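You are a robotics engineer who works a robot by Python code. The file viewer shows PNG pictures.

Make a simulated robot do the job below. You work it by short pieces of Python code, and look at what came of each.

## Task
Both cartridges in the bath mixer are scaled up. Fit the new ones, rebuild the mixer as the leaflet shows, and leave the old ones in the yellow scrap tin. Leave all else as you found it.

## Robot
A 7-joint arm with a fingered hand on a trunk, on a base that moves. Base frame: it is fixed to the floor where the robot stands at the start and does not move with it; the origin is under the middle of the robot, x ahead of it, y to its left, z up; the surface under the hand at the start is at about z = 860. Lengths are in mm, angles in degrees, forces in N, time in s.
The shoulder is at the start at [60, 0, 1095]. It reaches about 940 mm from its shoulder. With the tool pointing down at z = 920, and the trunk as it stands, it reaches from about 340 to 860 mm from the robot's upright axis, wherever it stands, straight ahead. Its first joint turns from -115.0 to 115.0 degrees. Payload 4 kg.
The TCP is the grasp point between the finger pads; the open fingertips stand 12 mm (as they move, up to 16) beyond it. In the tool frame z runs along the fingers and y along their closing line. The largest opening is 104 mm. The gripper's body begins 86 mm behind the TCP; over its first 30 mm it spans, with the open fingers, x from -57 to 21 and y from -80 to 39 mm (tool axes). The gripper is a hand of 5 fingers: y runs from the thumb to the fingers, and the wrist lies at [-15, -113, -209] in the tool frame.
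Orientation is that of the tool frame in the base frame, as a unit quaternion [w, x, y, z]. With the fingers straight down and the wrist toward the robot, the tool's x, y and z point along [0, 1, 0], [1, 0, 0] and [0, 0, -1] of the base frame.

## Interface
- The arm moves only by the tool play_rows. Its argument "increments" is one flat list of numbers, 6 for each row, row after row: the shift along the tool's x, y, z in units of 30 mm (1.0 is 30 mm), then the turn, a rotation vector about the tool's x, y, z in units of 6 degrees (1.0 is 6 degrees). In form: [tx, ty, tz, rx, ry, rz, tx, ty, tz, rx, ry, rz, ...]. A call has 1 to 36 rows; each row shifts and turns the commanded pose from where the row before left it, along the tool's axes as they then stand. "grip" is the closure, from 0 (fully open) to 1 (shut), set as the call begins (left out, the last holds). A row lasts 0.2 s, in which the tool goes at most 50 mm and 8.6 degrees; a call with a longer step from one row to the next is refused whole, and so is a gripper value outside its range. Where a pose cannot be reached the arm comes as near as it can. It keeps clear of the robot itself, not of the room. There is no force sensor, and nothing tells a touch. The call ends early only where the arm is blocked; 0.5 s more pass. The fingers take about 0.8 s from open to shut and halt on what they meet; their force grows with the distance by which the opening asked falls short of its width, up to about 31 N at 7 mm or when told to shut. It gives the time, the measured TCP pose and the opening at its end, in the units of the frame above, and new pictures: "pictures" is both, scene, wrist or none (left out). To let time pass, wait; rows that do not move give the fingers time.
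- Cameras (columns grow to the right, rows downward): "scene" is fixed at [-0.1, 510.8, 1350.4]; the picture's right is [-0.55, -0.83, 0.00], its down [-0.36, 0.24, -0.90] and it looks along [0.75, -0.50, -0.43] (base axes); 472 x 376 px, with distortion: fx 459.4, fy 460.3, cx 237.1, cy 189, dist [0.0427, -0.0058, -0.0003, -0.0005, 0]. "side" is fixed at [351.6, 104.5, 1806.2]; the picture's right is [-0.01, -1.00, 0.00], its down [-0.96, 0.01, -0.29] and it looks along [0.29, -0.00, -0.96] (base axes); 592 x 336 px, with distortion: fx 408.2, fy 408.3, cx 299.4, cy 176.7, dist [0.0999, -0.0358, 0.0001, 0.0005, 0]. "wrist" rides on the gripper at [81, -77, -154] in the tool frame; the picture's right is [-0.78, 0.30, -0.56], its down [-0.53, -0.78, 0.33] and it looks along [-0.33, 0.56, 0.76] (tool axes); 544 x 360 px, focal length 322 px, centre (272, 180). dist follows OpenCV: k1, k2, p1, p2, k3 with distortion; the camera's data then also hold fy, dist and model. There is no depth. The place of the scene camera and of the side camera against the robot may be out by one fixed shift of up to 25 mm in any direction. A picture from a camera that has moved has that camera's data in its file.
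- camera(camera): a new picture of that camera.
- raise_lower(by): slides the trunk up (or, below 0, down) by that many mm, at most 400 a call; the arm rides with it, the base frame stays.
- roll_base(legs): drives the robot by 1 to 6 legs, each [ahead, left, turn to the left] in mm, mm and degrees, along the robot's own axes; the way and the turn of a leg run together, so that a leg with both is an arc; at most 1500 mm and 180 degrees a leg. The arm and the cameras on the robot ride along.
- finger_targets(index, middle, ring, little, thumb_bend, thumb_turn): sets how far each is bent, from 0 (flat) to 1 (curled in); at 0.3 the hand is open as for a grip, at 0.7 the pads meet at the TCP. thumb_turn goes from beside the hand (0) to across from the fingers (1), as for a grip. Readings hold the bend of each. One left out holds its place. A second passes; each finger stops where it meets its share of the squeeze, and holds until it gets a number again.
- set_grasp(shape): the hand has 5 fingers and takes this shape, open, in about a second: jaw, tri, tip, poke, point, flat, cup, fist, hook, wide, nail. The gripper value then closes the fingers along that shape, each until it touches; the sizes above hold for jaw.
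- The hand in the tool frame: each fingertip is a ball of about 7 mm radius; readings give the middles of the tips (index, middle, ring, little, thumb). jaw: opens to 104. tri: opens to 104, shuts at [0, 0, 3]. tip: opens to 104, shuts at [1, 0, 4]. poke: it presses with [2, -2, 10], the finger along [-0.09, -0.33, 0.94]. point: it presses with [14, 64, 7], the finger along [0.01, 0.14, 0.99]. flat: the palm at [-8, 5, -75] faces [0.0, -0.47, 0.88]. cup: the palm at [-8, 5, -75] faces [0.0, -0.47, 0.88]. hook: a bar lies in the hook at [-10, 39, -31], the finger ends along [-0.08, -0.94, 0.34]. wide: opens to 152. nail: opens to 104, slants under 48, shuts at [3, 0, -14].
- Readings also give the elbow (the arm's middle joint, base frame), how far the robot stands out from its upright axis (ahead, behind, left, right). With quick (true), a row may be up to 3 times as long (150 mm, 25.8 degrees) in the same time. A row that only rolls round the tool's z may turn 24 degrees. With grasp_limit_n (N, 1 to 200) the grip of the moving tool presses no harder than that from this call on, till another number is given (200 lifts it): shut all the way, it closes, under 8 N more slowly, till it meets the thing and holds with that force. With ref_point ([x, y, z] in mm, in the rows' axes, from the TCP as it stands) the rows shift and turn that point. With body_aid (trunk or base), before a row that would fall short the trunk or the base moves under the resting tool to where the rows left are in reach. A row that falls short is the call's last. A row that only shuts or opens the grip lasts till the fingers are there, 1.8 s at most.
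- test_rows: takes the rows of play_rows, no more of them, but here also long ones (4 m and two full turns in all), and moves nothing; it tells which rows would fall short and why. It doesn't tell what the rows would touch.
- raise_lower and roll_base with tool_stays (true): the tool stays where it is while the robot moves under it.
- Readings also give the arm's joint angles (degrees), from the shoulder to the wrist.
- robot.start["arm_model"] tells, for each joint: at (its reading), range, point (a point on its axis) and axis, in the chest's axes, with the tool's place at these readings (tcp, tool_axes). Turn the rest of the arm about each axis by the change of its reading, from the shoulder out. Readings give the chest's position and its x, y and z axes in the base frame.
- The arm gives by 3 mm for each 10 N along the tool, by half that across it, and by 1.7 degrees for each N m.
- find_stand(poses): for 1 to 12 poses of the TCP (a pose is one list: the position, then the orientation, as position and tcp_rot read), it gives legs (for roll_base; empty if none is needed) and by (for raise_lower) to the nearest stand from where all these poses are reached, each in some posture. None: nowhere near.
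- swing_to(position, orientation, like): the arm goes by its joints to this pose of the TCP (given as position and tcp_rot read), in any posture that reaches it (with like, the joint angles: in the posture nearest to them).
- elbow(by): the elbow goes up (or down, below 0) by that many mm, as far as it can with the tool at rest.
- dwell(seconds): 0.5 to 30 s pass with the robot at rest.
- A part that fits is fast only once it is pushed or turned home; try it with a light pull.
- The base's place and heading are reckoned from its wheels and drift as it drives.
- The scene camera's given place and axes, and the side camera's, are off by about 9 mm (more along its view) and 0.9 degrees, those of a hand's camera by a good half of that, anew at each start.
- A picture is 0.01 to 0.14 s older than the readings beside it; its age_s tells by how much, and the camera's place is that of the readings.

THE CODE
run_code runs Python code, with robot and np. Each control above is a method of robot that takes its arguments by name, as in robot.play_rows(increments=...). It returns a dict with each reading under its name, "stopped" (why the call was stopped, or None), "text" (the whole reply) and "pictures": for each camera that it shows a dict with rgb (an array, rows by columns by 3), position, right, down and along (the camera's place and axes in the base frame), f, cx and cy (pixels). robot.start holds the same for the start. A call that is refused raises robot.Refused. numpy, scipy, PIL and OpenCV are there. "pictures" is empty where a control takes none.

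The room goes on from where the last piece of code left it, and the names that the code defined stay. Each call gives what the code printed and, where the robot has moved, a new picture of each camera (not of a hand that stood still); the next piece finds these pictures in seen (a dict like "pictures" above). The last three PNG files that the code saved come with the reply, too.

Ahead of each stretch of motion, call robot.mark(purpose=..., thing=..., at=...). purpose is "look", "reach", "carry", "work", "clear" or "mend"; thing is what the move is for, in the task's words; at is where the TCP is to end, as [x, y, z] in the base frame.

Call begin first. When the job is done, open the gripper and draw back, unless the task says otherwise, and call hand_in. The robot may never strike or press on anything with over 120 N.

Request:
begin()

```text
The code runs in /workdir/runs/start0.
time_s: 0.0
position: [538.1, -132.3, 1122.2]
tcp_rot: [-0.001, 0.707, 0.707, -0.001]
width: 103.8
shape: jaw
bend: [0.3, 0.3, 0.3, 0.3, 0.3, 0.97]
fingertips: [[5.4, 58.0, 2.6], [-11.6, 58.7, 4.3], [-28.5, 58.9, -0.5], [-43.5, 57.0, -19.3], [0.2, -59.0, 1.8]]
joint angles: [12.3, 9.9, -11.1, 98.1, 24.5, 39.7, -37.1]
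elbow: [116.1, -11.6, 1443.2]
trunk travel left (down, up): [-675.0, 315.0]
robot x, y, heading: [-0.3, 1.2, -0.1]
stands out: [614.0, 276.0, 276.0, 276.0]
chest position: [0.9, -0.1, 1095.4]
chest axes: [[1.0, 0.0, -0.001], [0.0, 1.0, -0.0003], [0.001, 0.0003, 1.0]]
at 0 s; pictures: scene, wrist, side
```

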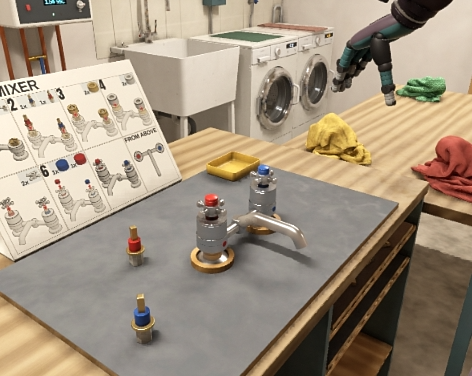

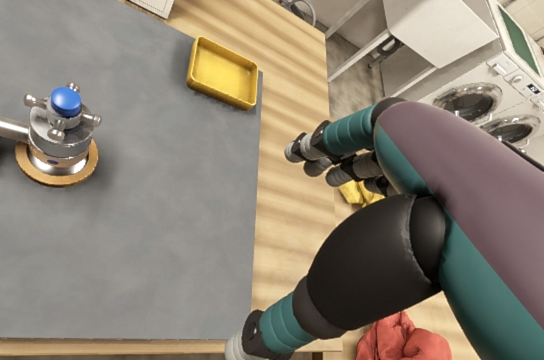

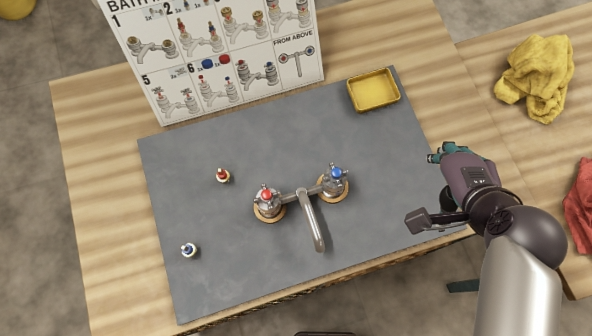

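```python
from PIL import Image
import cv2, json
print(robot.start.keys())
print(robot.start['arm_model'])
for k,v in robot.start['pictures'].items():
    print(k,{a:b for a,b in v.items() if a!='rgb'})
def crop(p,box,s,name):
    im=Image.fromarray(np.asarray(p['rgb']).astype(np.uint8)).crop(box)
    im=im.resize((int(im.width*s),int(im.height*s)),Image.LANCZOS); im.save(name)
P=robot.start['pictures']
crop(P['scene'],(0,50,200,270),5,'a.png')
crop(P['side'],(90,0,340,135),5,'b.png')
crop(P['scene'],(110,140,330,360),5,'c.png')
```

```text
dict_keys(['stopped', 'text', 'time_s', 'position', 'tcp_rot', 'width', 'shape', 'bend', 'fingertips', 'joint angles', 'elbow', 'trunk travel left (down, up)', 'robot x, y, heading', 'stands out', 'chest position', 'chest axes', 'pictures', 'arm_model'])
{'at': [12.34, 9.95, -11.13, 98.14, 24.46, 39.74, -37.13], 'range': [[-112.0, 112.0], [-18.0, 155.0], [-147.0, 147.0], [2.0, 152.0], [-164.0, 164.0], [-115.0, 115.0], [-172.0, 172.0]], 'point': [[59.0, -0.3, -99.8], [58.9, -0.3, 0.2], [76.5, -4.2, 103.6], [117.6, -13.3, 345.0], [215.0, -56.5, 310.6], [422.1, -148.4, 237.7], [464.3, -148.3, 181.8]], 'axis': [[0.001, 0.0003, -1.0], [0.2136, 0.9769, 0.0005], [0.1677, -0.0372, 0.9851], [0.3954, 0.9179, -0.0327], [0.8702, -0.3858, -0.3065], [0.4817, 0.7971, 0.3641], [0.6027, 0.0003, -0.798]], 'slides': [False, False, False, False, False, False, False], 'tcp': [535.8, -133.3, 28.6], 'tool_axes': [[-0.0001, 1.0, 0.0003], [1.0, 0.0001, 0.0011], [0.0011, 0.0003, -1.0]]}
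scene {'position': array([-1.0000e-01,  5.1080e+02,  1.3504e+03]), 'right': array([-0.5518, -0.834 ,  0.    ]), 'down': array([-0.3613,  0.2391, -0.9013]), 'along': array([ 0.7516, -0.4974, -0.4332]), 'f': 459.4, 'cx': 237.1, 'cy': 189.0, 'fy': 460.3, 'dist': array([ 0.0427, -0.0058, -0.0003, -0.0005,  0.    ]), 'model': 'radial', 'age_s': 0.087}
wrist {'position': array([ 460.6,  -48.2, 1276.9]), 'right': array([ 0.2961, -0.7765,  0.5563]), 'down': array([-0.7774, -0.5342, -0.332 ]), 'along': array([ 0.5549, -0.3341, -0.7619]), 'f': 322.4, 'cx': 272.0, 'cy': 180.0, 'age_s': 0.034}
side {'position': array([ 351.6,  104.5, 1806.2]), 'right': array([-0.0069, -1.    ,  0.    ]), 'down': array([-0.9558,  0.0066, -0.2938]), 'along': array([ 0.2938, -0.002 , -0.9559]), 'f': 408.2, 'cx': 299.4, 'cy': 176.7, 'fy': 408.3, 'dist': array([ 0.0999, -0.0358,  0.0001,  0.0005,  0.    ]), 'model': 'radial', 'age_s': 0.064}
at 0 s; pictures: a.png, b.png, c.png
```

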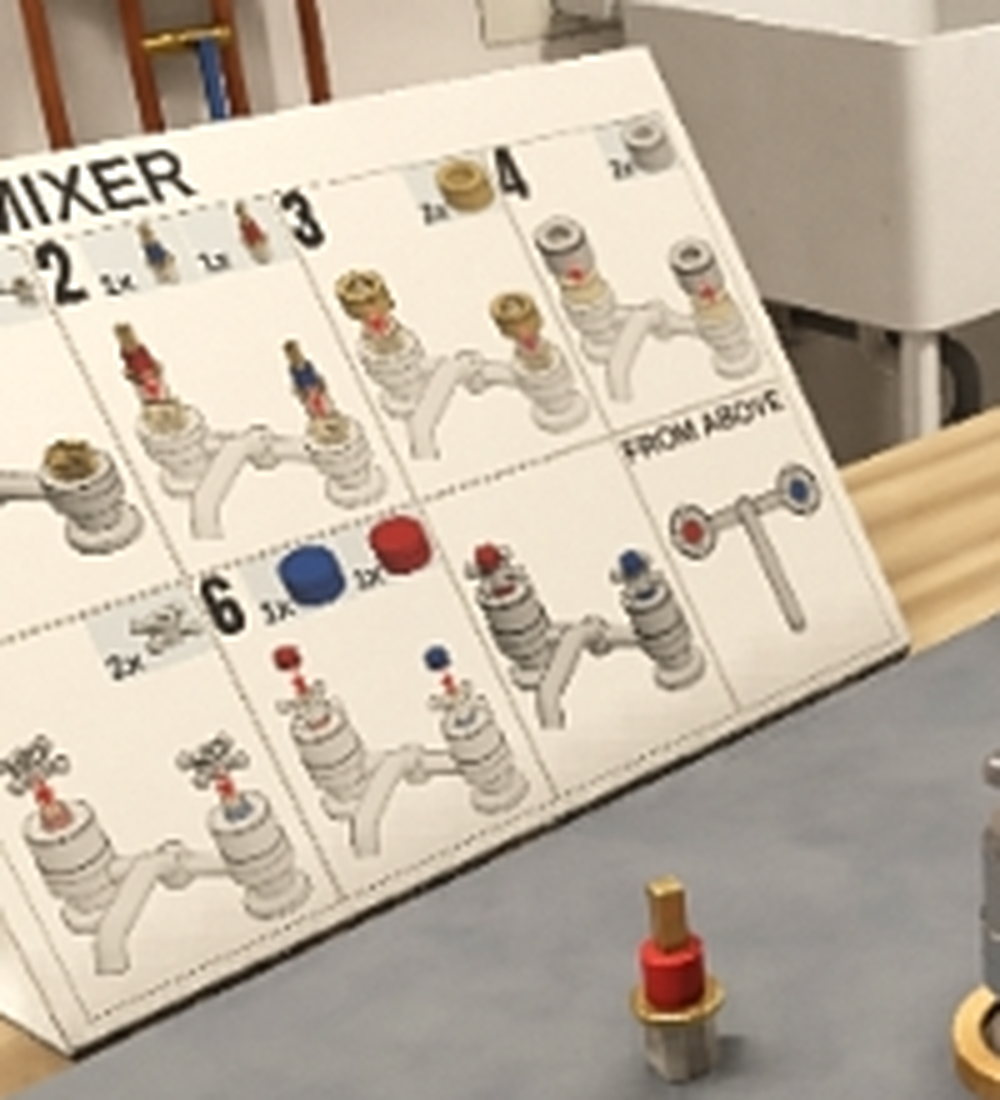

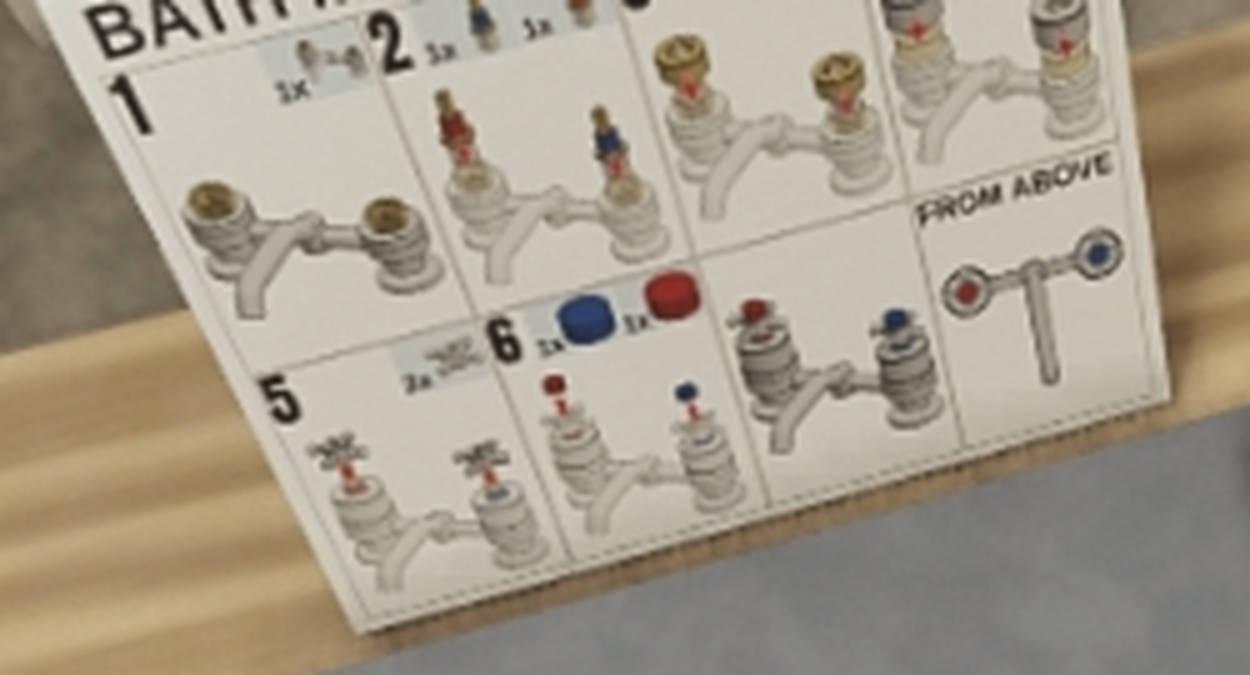

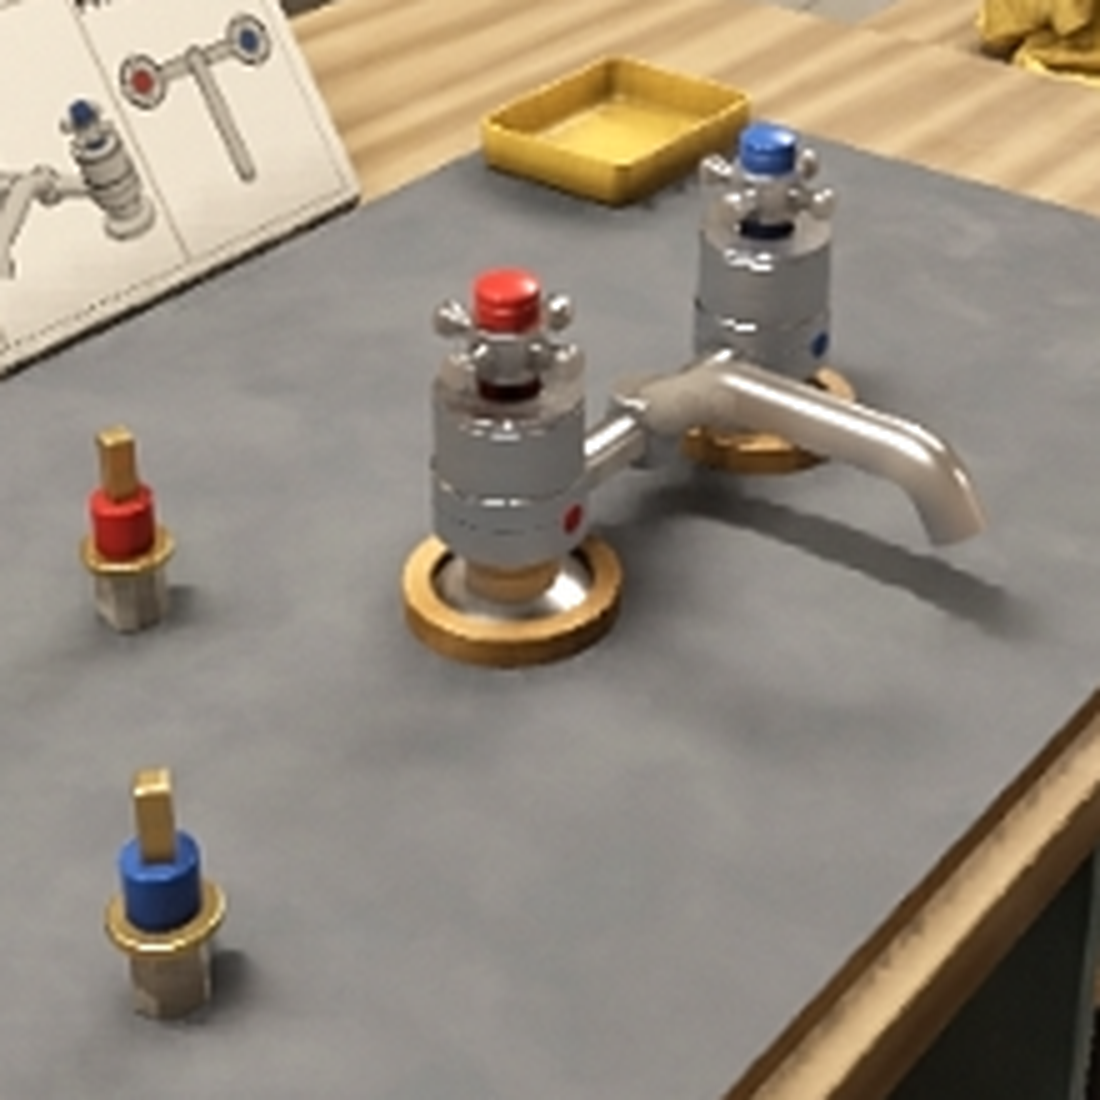

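```python
def grab(cam,n=1):
    ps=[robot.camera(camera=cam)['pictures'][cam] for i in range(n)]
    p=dict(ps[-1]); p['rgb']=np.mean([np.asarray(q['rgb'],float) for q in ps],0).round().astype(np.uint8)
    return p
S0={c:grab(c,8) for c in ['scene','side','wrist']}
for c in S0: Image.fromarray(S0[c]['rgb']).save(f'S0_{c}.png')
crop(S0['wrist'],(0,60,130,200),8,'a.png')
crop(S0['side'],(170,140,370,270),6,'b.png')
crop(S0['scene'],(180,155,310,285),8,'c.png')
```

```text
at 0 s; pictures: a.png, b.png, c.png
```

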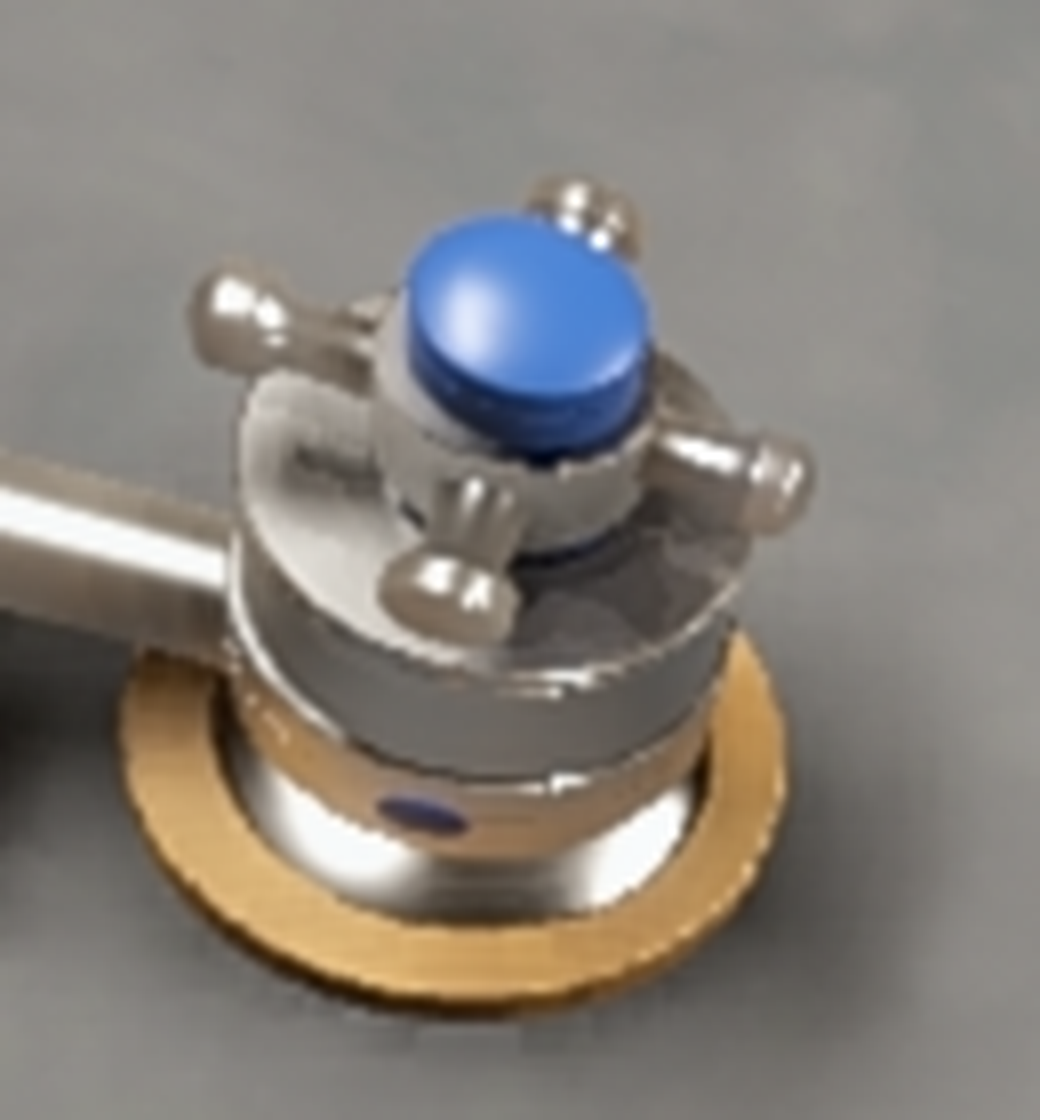

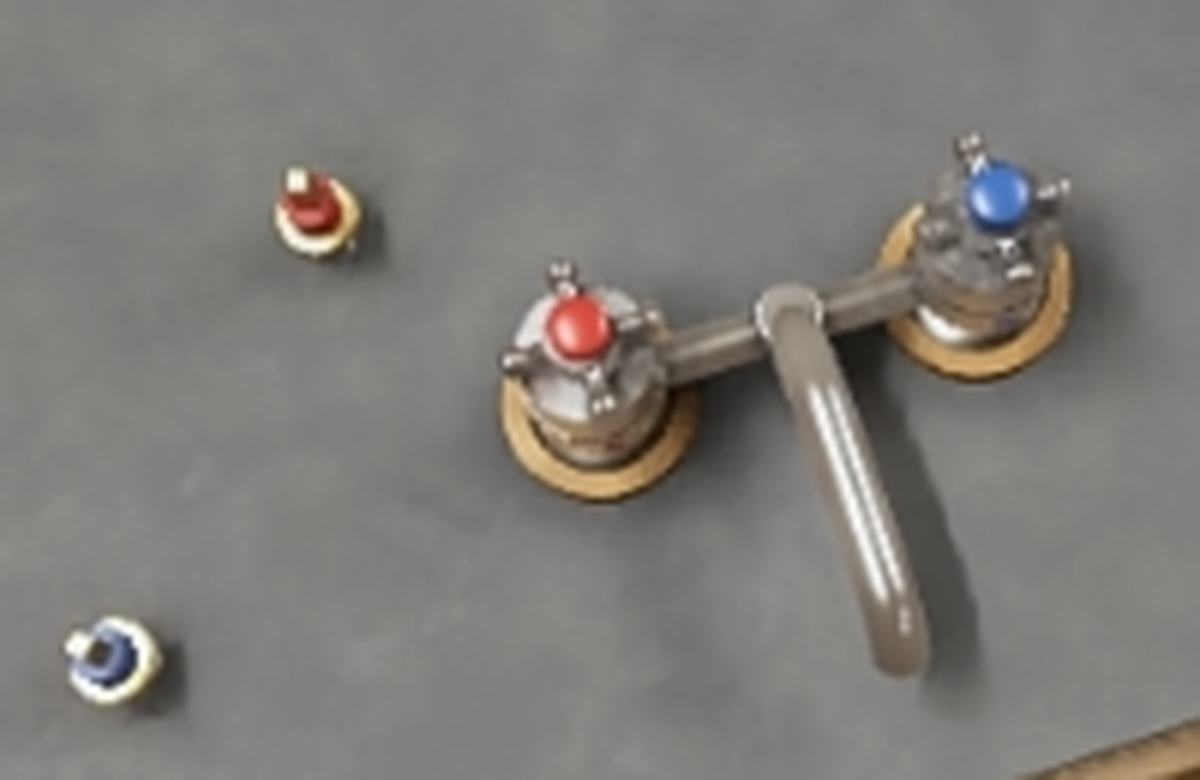

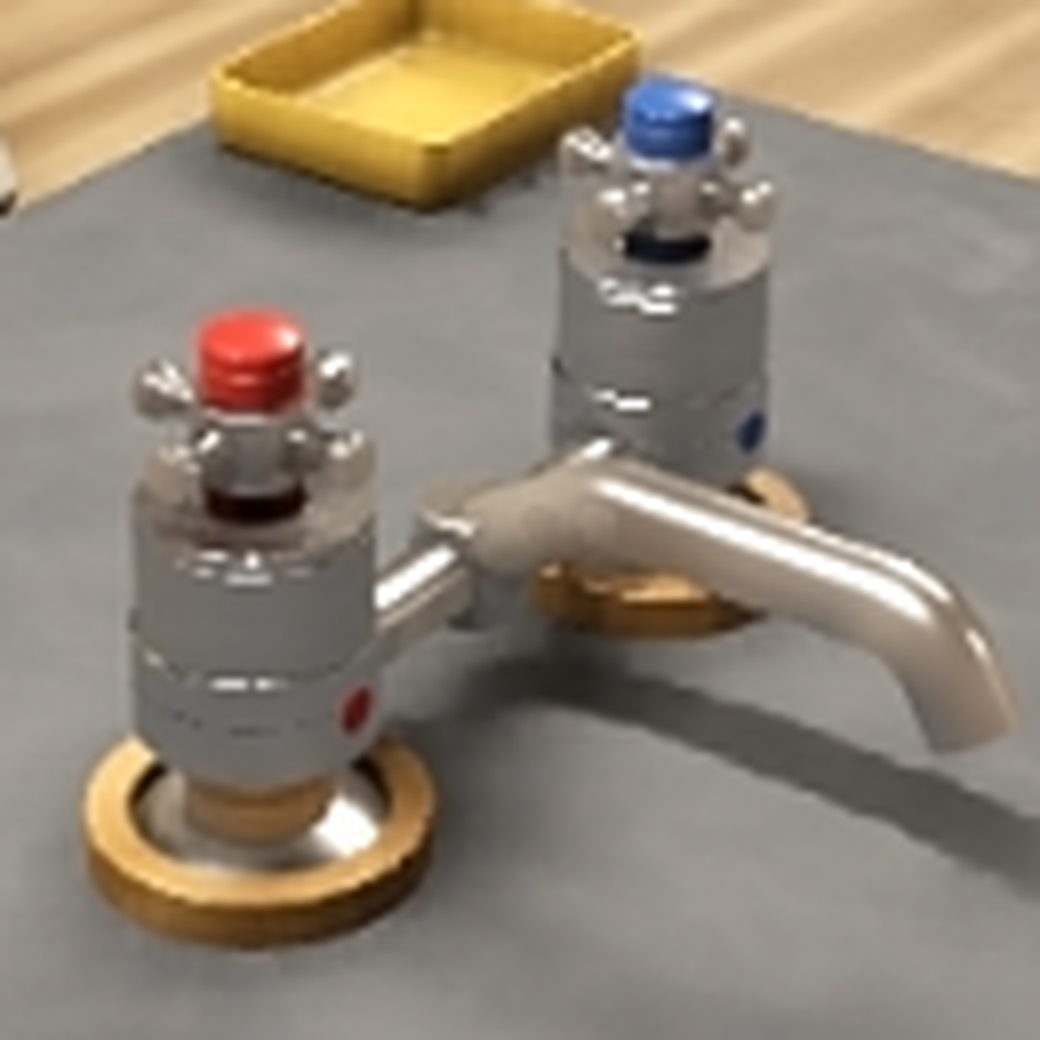

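```python
from scipy.spatial.transform import Rotation as Rot
from scipy.optimize import least_squares
np.set_printoptions(precision=2,suppress=True,linewidth=150)
def camR(p): 
    M=np.array([p['right'],p['down'],p['along']],float)
    U,_,Vt=np.linalg.svd(M); return U@Vt
def K(p): return np.array([[p['f'],0,p['cx']],[0,p.get('fy',p['f']),p['cy']],[0,0,1.]])
def ray(p,uv):
    d=np.asarray(p.get('dist',np.zeros(5)),float)
    x=cv2.undistortPoints(np.array([[uv]],float),K(p),d)[0,0]
    v=camR(p).T@np.array([x[0],x[1],1.]); return np.asarray(p['position'],float),v/np.linalg.norm(v)
def proj(p,X):
    X=np.atleast_2d(np.asarray(X,float)); d=np.asarray(p.get('dist',np.zeros(5)),float)
    Xc=(X-np.asarray(p['position']))@camR(p).T
    return cv2.projectPoints(Xc,np.zeros(3),np.zeros(3),K(p),d)[0].reshape(-1,2)
def onz(p,uv,z):
    o,v=ray(p,uv); return o+v*(z-o[2])/v[2]
def tri(obs):
    A=np.zeros((3,3));b=np.zeros(3);rs=[ray(p,uv) for p,uv in obs]
    for o,v in rs:
        M=np.eye(3)-np.outer(v,v);A+=M;b+=M@o
    X=np.linalg.solve(A,b)
    return X,np.array([np.linalg.norm(np.cross(X-o,v)) for o,v in rs])
sc,sd,wr=S0['scene'],S0['side'],S0['wrist']
f=lambda o,s,x,y:(o[0]+x/s-0.5,o[1]+y/s-0.5)
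bl=[(sc,f((180,155),8,669,98)),(sd,f((170,140),6,999,193)),(wr,f((0,60),8,528,303))]
print('blue',tri(bl),tri(bl[:2]),tri(bl[1:]),tri(bl[::2]))
rd=[(sc,f((180,155),8,251,340)),(sd,f((170,140),6,580,324))]
print('red',tri(rd))
print('redcart top',tri([(sc,f((110,140),5,114,433)),(sd,f((170,140),6,298,180))]))
print('bluecart top',tri([(sc,f((110,140),5,152,777)),(sd,f((170,140),6,79,644))]))
print('mat corner',tri([(sd,(394,66)),(wr,(263,71))]))
print('mat corner',tri([(sd,(138,140)),(sc,(0,293))]))
crop(sc,(190,110,440,230),5,'a.png')
crop(sd,(330,50,500,250),5,'b.png')
crop(wr,(160,20,290,130),8,'c.png')
```

```text
blue (array([ 609.82,   33.39, 1017.41]), array([15.3 ,  7.29,  8.28])) (array([ 609.93,   37.31, 1023.04]), array([11.03, 11.03])) (array([ 605.27,   28.34, 1012.91]), array([0.41, 0.41])) (array([ 614.45,   35.57, 1015.68]), array([11.61, 11.61]))
red (array([ 564.81,  176.58, 1018.97]), array([9.1, 9.1]))
redcart top (array([633.27, 285.02, 966.37]), array([10.58, 10.58]))
bluecart top (array([466.44, 345.98, 965.71]), array([6.34, 6.34]))
mat corner (array([ 909.79, -126.96,  910.27]), array([6.07, 6.07]))
mat corner (array([738.98, 497.18, 859.13]), array([1.64, 1.64]))
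at 0 s; pictures: a.png, b.png, c.png
```

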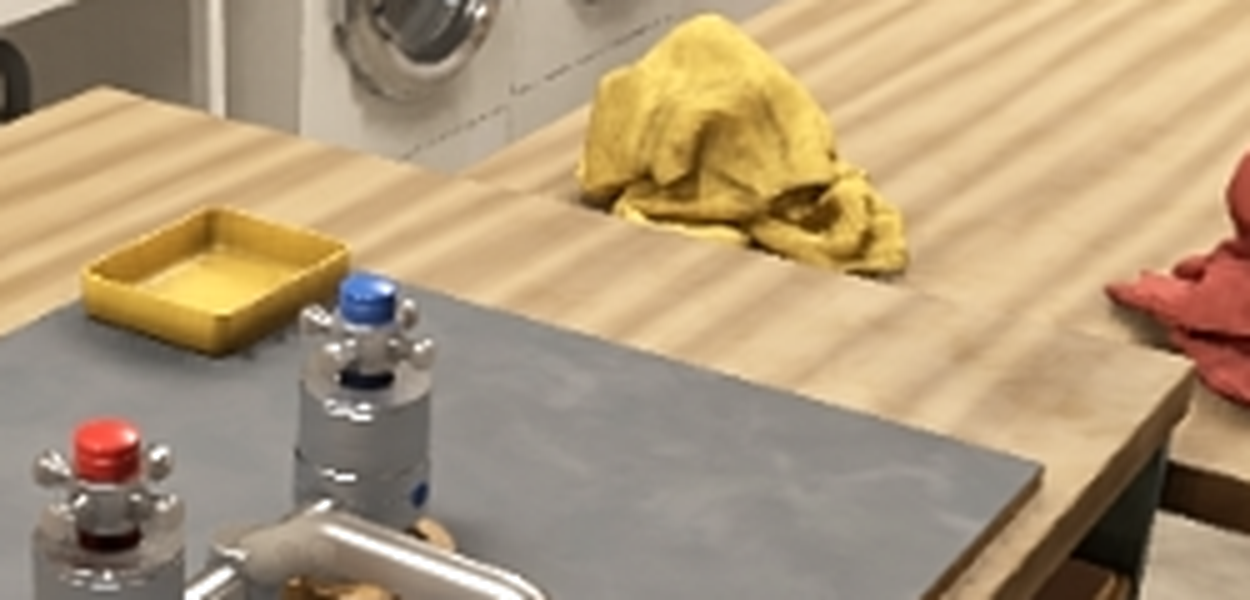

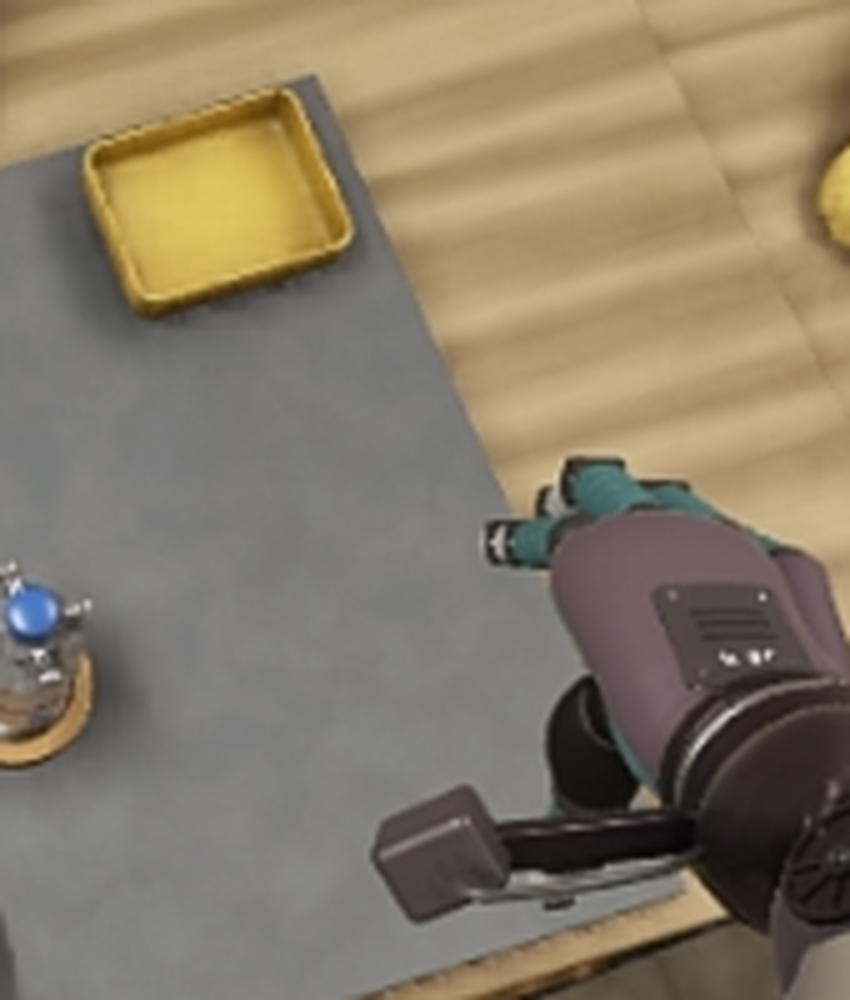

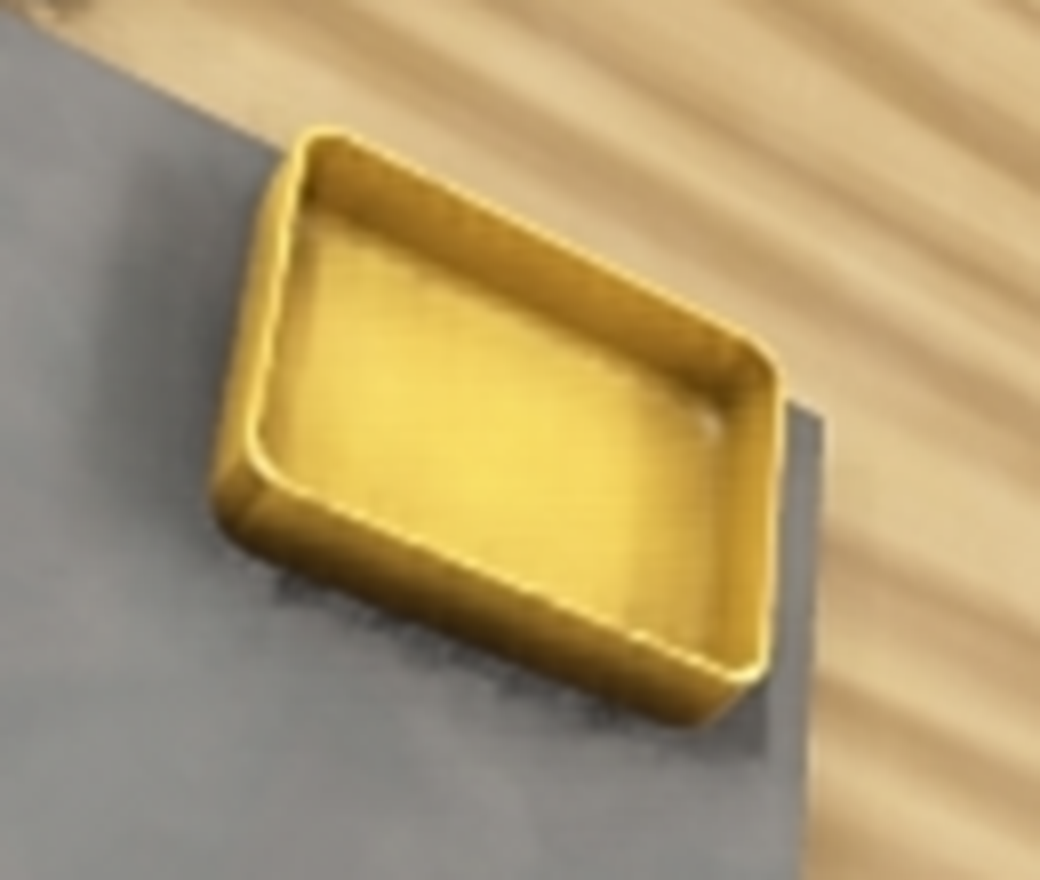

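```python
def q2R(q): return Rot.from_quat([q[1],q[2],q[3],q[0]]).as_matrix()
def R2q(R):
    q=Rot.from_matrix(R).as_quat(); return [q[3],q[0],q[1],q[2]]
st=robot.camera(camera='wrist'); print(st.keys()); print(st['text'])
r0=robot.start
p0=np.array(r0['position']);R0=q2R(r0['tcp_rot'])
tips=np.array(r0['fingertips'])@R0.T+p0
print(tips)
def view(p,box,s,name,pts=None,curves=None,grid=0):
    x0,y0,x1,y1=box
    im=np.asarray(p['rgb'])
    M=np.array([[s,0,(-x0+0.5)*s-0.5],[0,s,(-y0+0.5)*s-0.5]],float)
    out=cv2.warpAffine(im,M,(int((x1-x0)*s),int((y1-y0)*s)),flags=cv2.INTER_CUBIC)
    T=lambda uv:(np.atleast_2d(uv)-[x0,y0]+0.5)*s-0.5
    if grid:
        for x in range(-(-int(x0)//grid)*grid,int(x1),grid):
            X=int(round(T([x,0])[0,0])); cv2.line(out,(X,0),(X,10),(255,255,0),1); cv2.putText(out,str(x),(X-12,22),0,0.4,(255,255,0),1)
        for y in range(-(-int(y0)//grid)*grid,int(y1),grid):
            Y=int(round(T([0,y])[0,1])); cv2.line(out,(0,Y),(10,Y),(255,255,0),1); cv2.putText(out,str(y),(12,Y+4),0,0.4,(255,255,0),1)
    if pts is not None:
        for u in T(pts): cv2.drawMarker(out,(int(round(u[0])),int(round(u[1]))),(0,255,0),cv2.MARKER_CROSS,12,1)
    for c in (curves or []):
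        cv2.polylines(out,[np.round(T(c)*16).astype(np.int32)],False,(0,255,0),1,cv2.LINE_AA,4)
    if name: Image.fromarray(out).save(name)
    return out
view(wr,(200,100,400,360),4,'a.png',proj(wr,tips),grid=20)
view(sc,(310,0,472,130),6,'b.png',proj(sc,tips),grid=20)
view(sd,(390,130,520,250),7,'c.png',proj(sd,tips),grid=20)
```

```text
dict_keys(['stopped', 'text', 'taken', 'pictures'])
taken
[[ 596.09 -126.9  1119.44]
 [ 596.79 -143.9  1117.73]
 [ 597.   -160.8  1122.53]
 [ 595.15 -175.8  1141.34]
 [ 479.1  -132.1  1120.57]]
at 0 s; pictures: a.png, b.png, c.png
```

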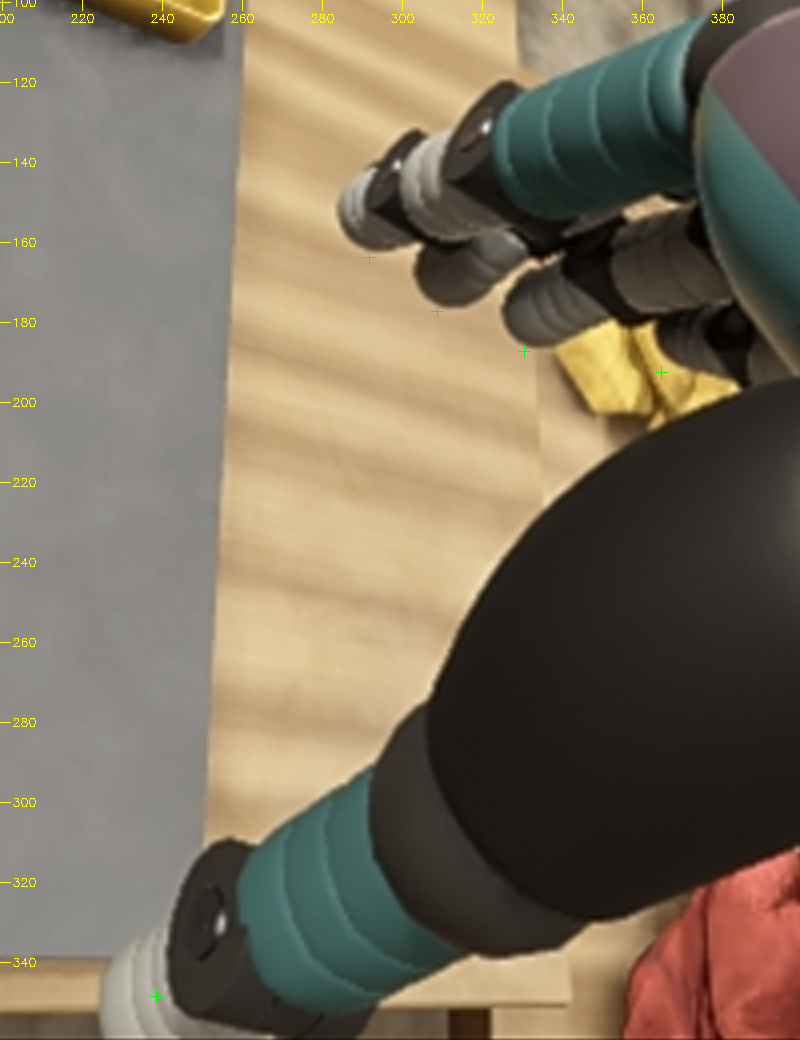

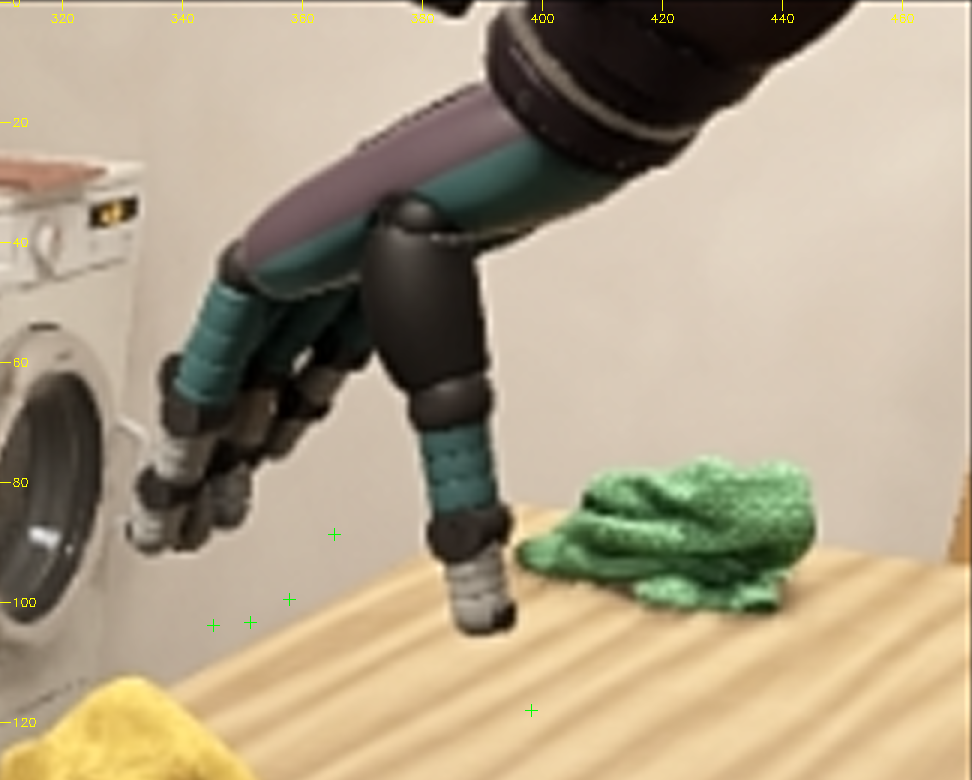

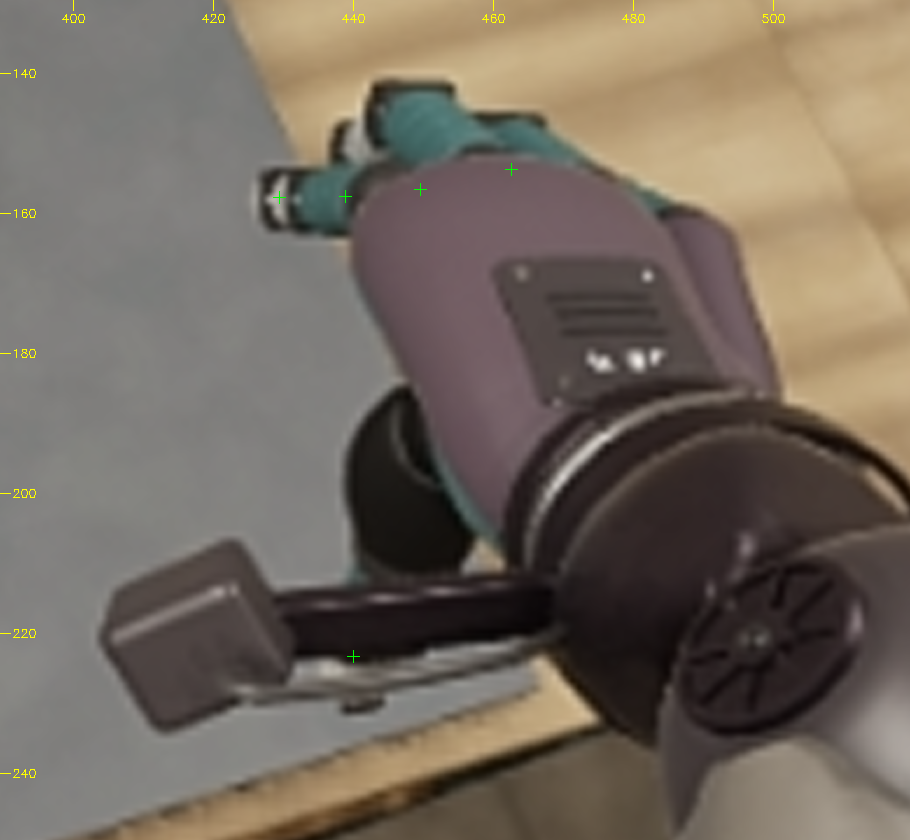

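```python
def mosaic(items,name,cols=3):
    ims=[]
    for it in items:
        p,c,r,s=it[:4]
        ims.append(view(p,(c[0]-r,c[1]-r,c[0]+r,c[1]+r),s,None,grid=5 if r<=15 else 10,pts=it[4] if len(it)>4 else None))
    while len(ims)%cols: ims.append(np.zeros_like(ims[0]))
    Image.fromarray(np.vstack([np.hstack(ims[i:i+cols]) for i in range(0,len(ims),cols)])).save(name)
mosaic([(sc,(181,181),15,12),(sd,(324,80),15,12),(wr,(168,16),15,12),(sc,(15,261),15,12),(sd,(162,126),15,12),(sd,(138,140),15,12),(sd,(178,322),15,12),(sc,(12,293),15,12),(sc,(398,203),15,12)],'a.png')
mosaic([(sc,(210,128),15,12),(sd,(435,14),15,12),(wr,(325,33),15,12),(sc,(428,183),15,12),(sd,(475,232),15,12),(wr,(340,345),15,12),(sc,(302,240),15,12),(sd,(320,248),15,12),(sc,(139,156),15,12)],'b.png')
mosaic([(sc,(133,240),20,9),(sc,(142,315),30,6),(sd,(222,175),12,15),(sd,(188,250),12,15),(sd,(283,57),15,12),(sd,(310,50),15,12)],'c.png')
```

```text
at 0 s; pictures: a.png, b.png, c.png
```

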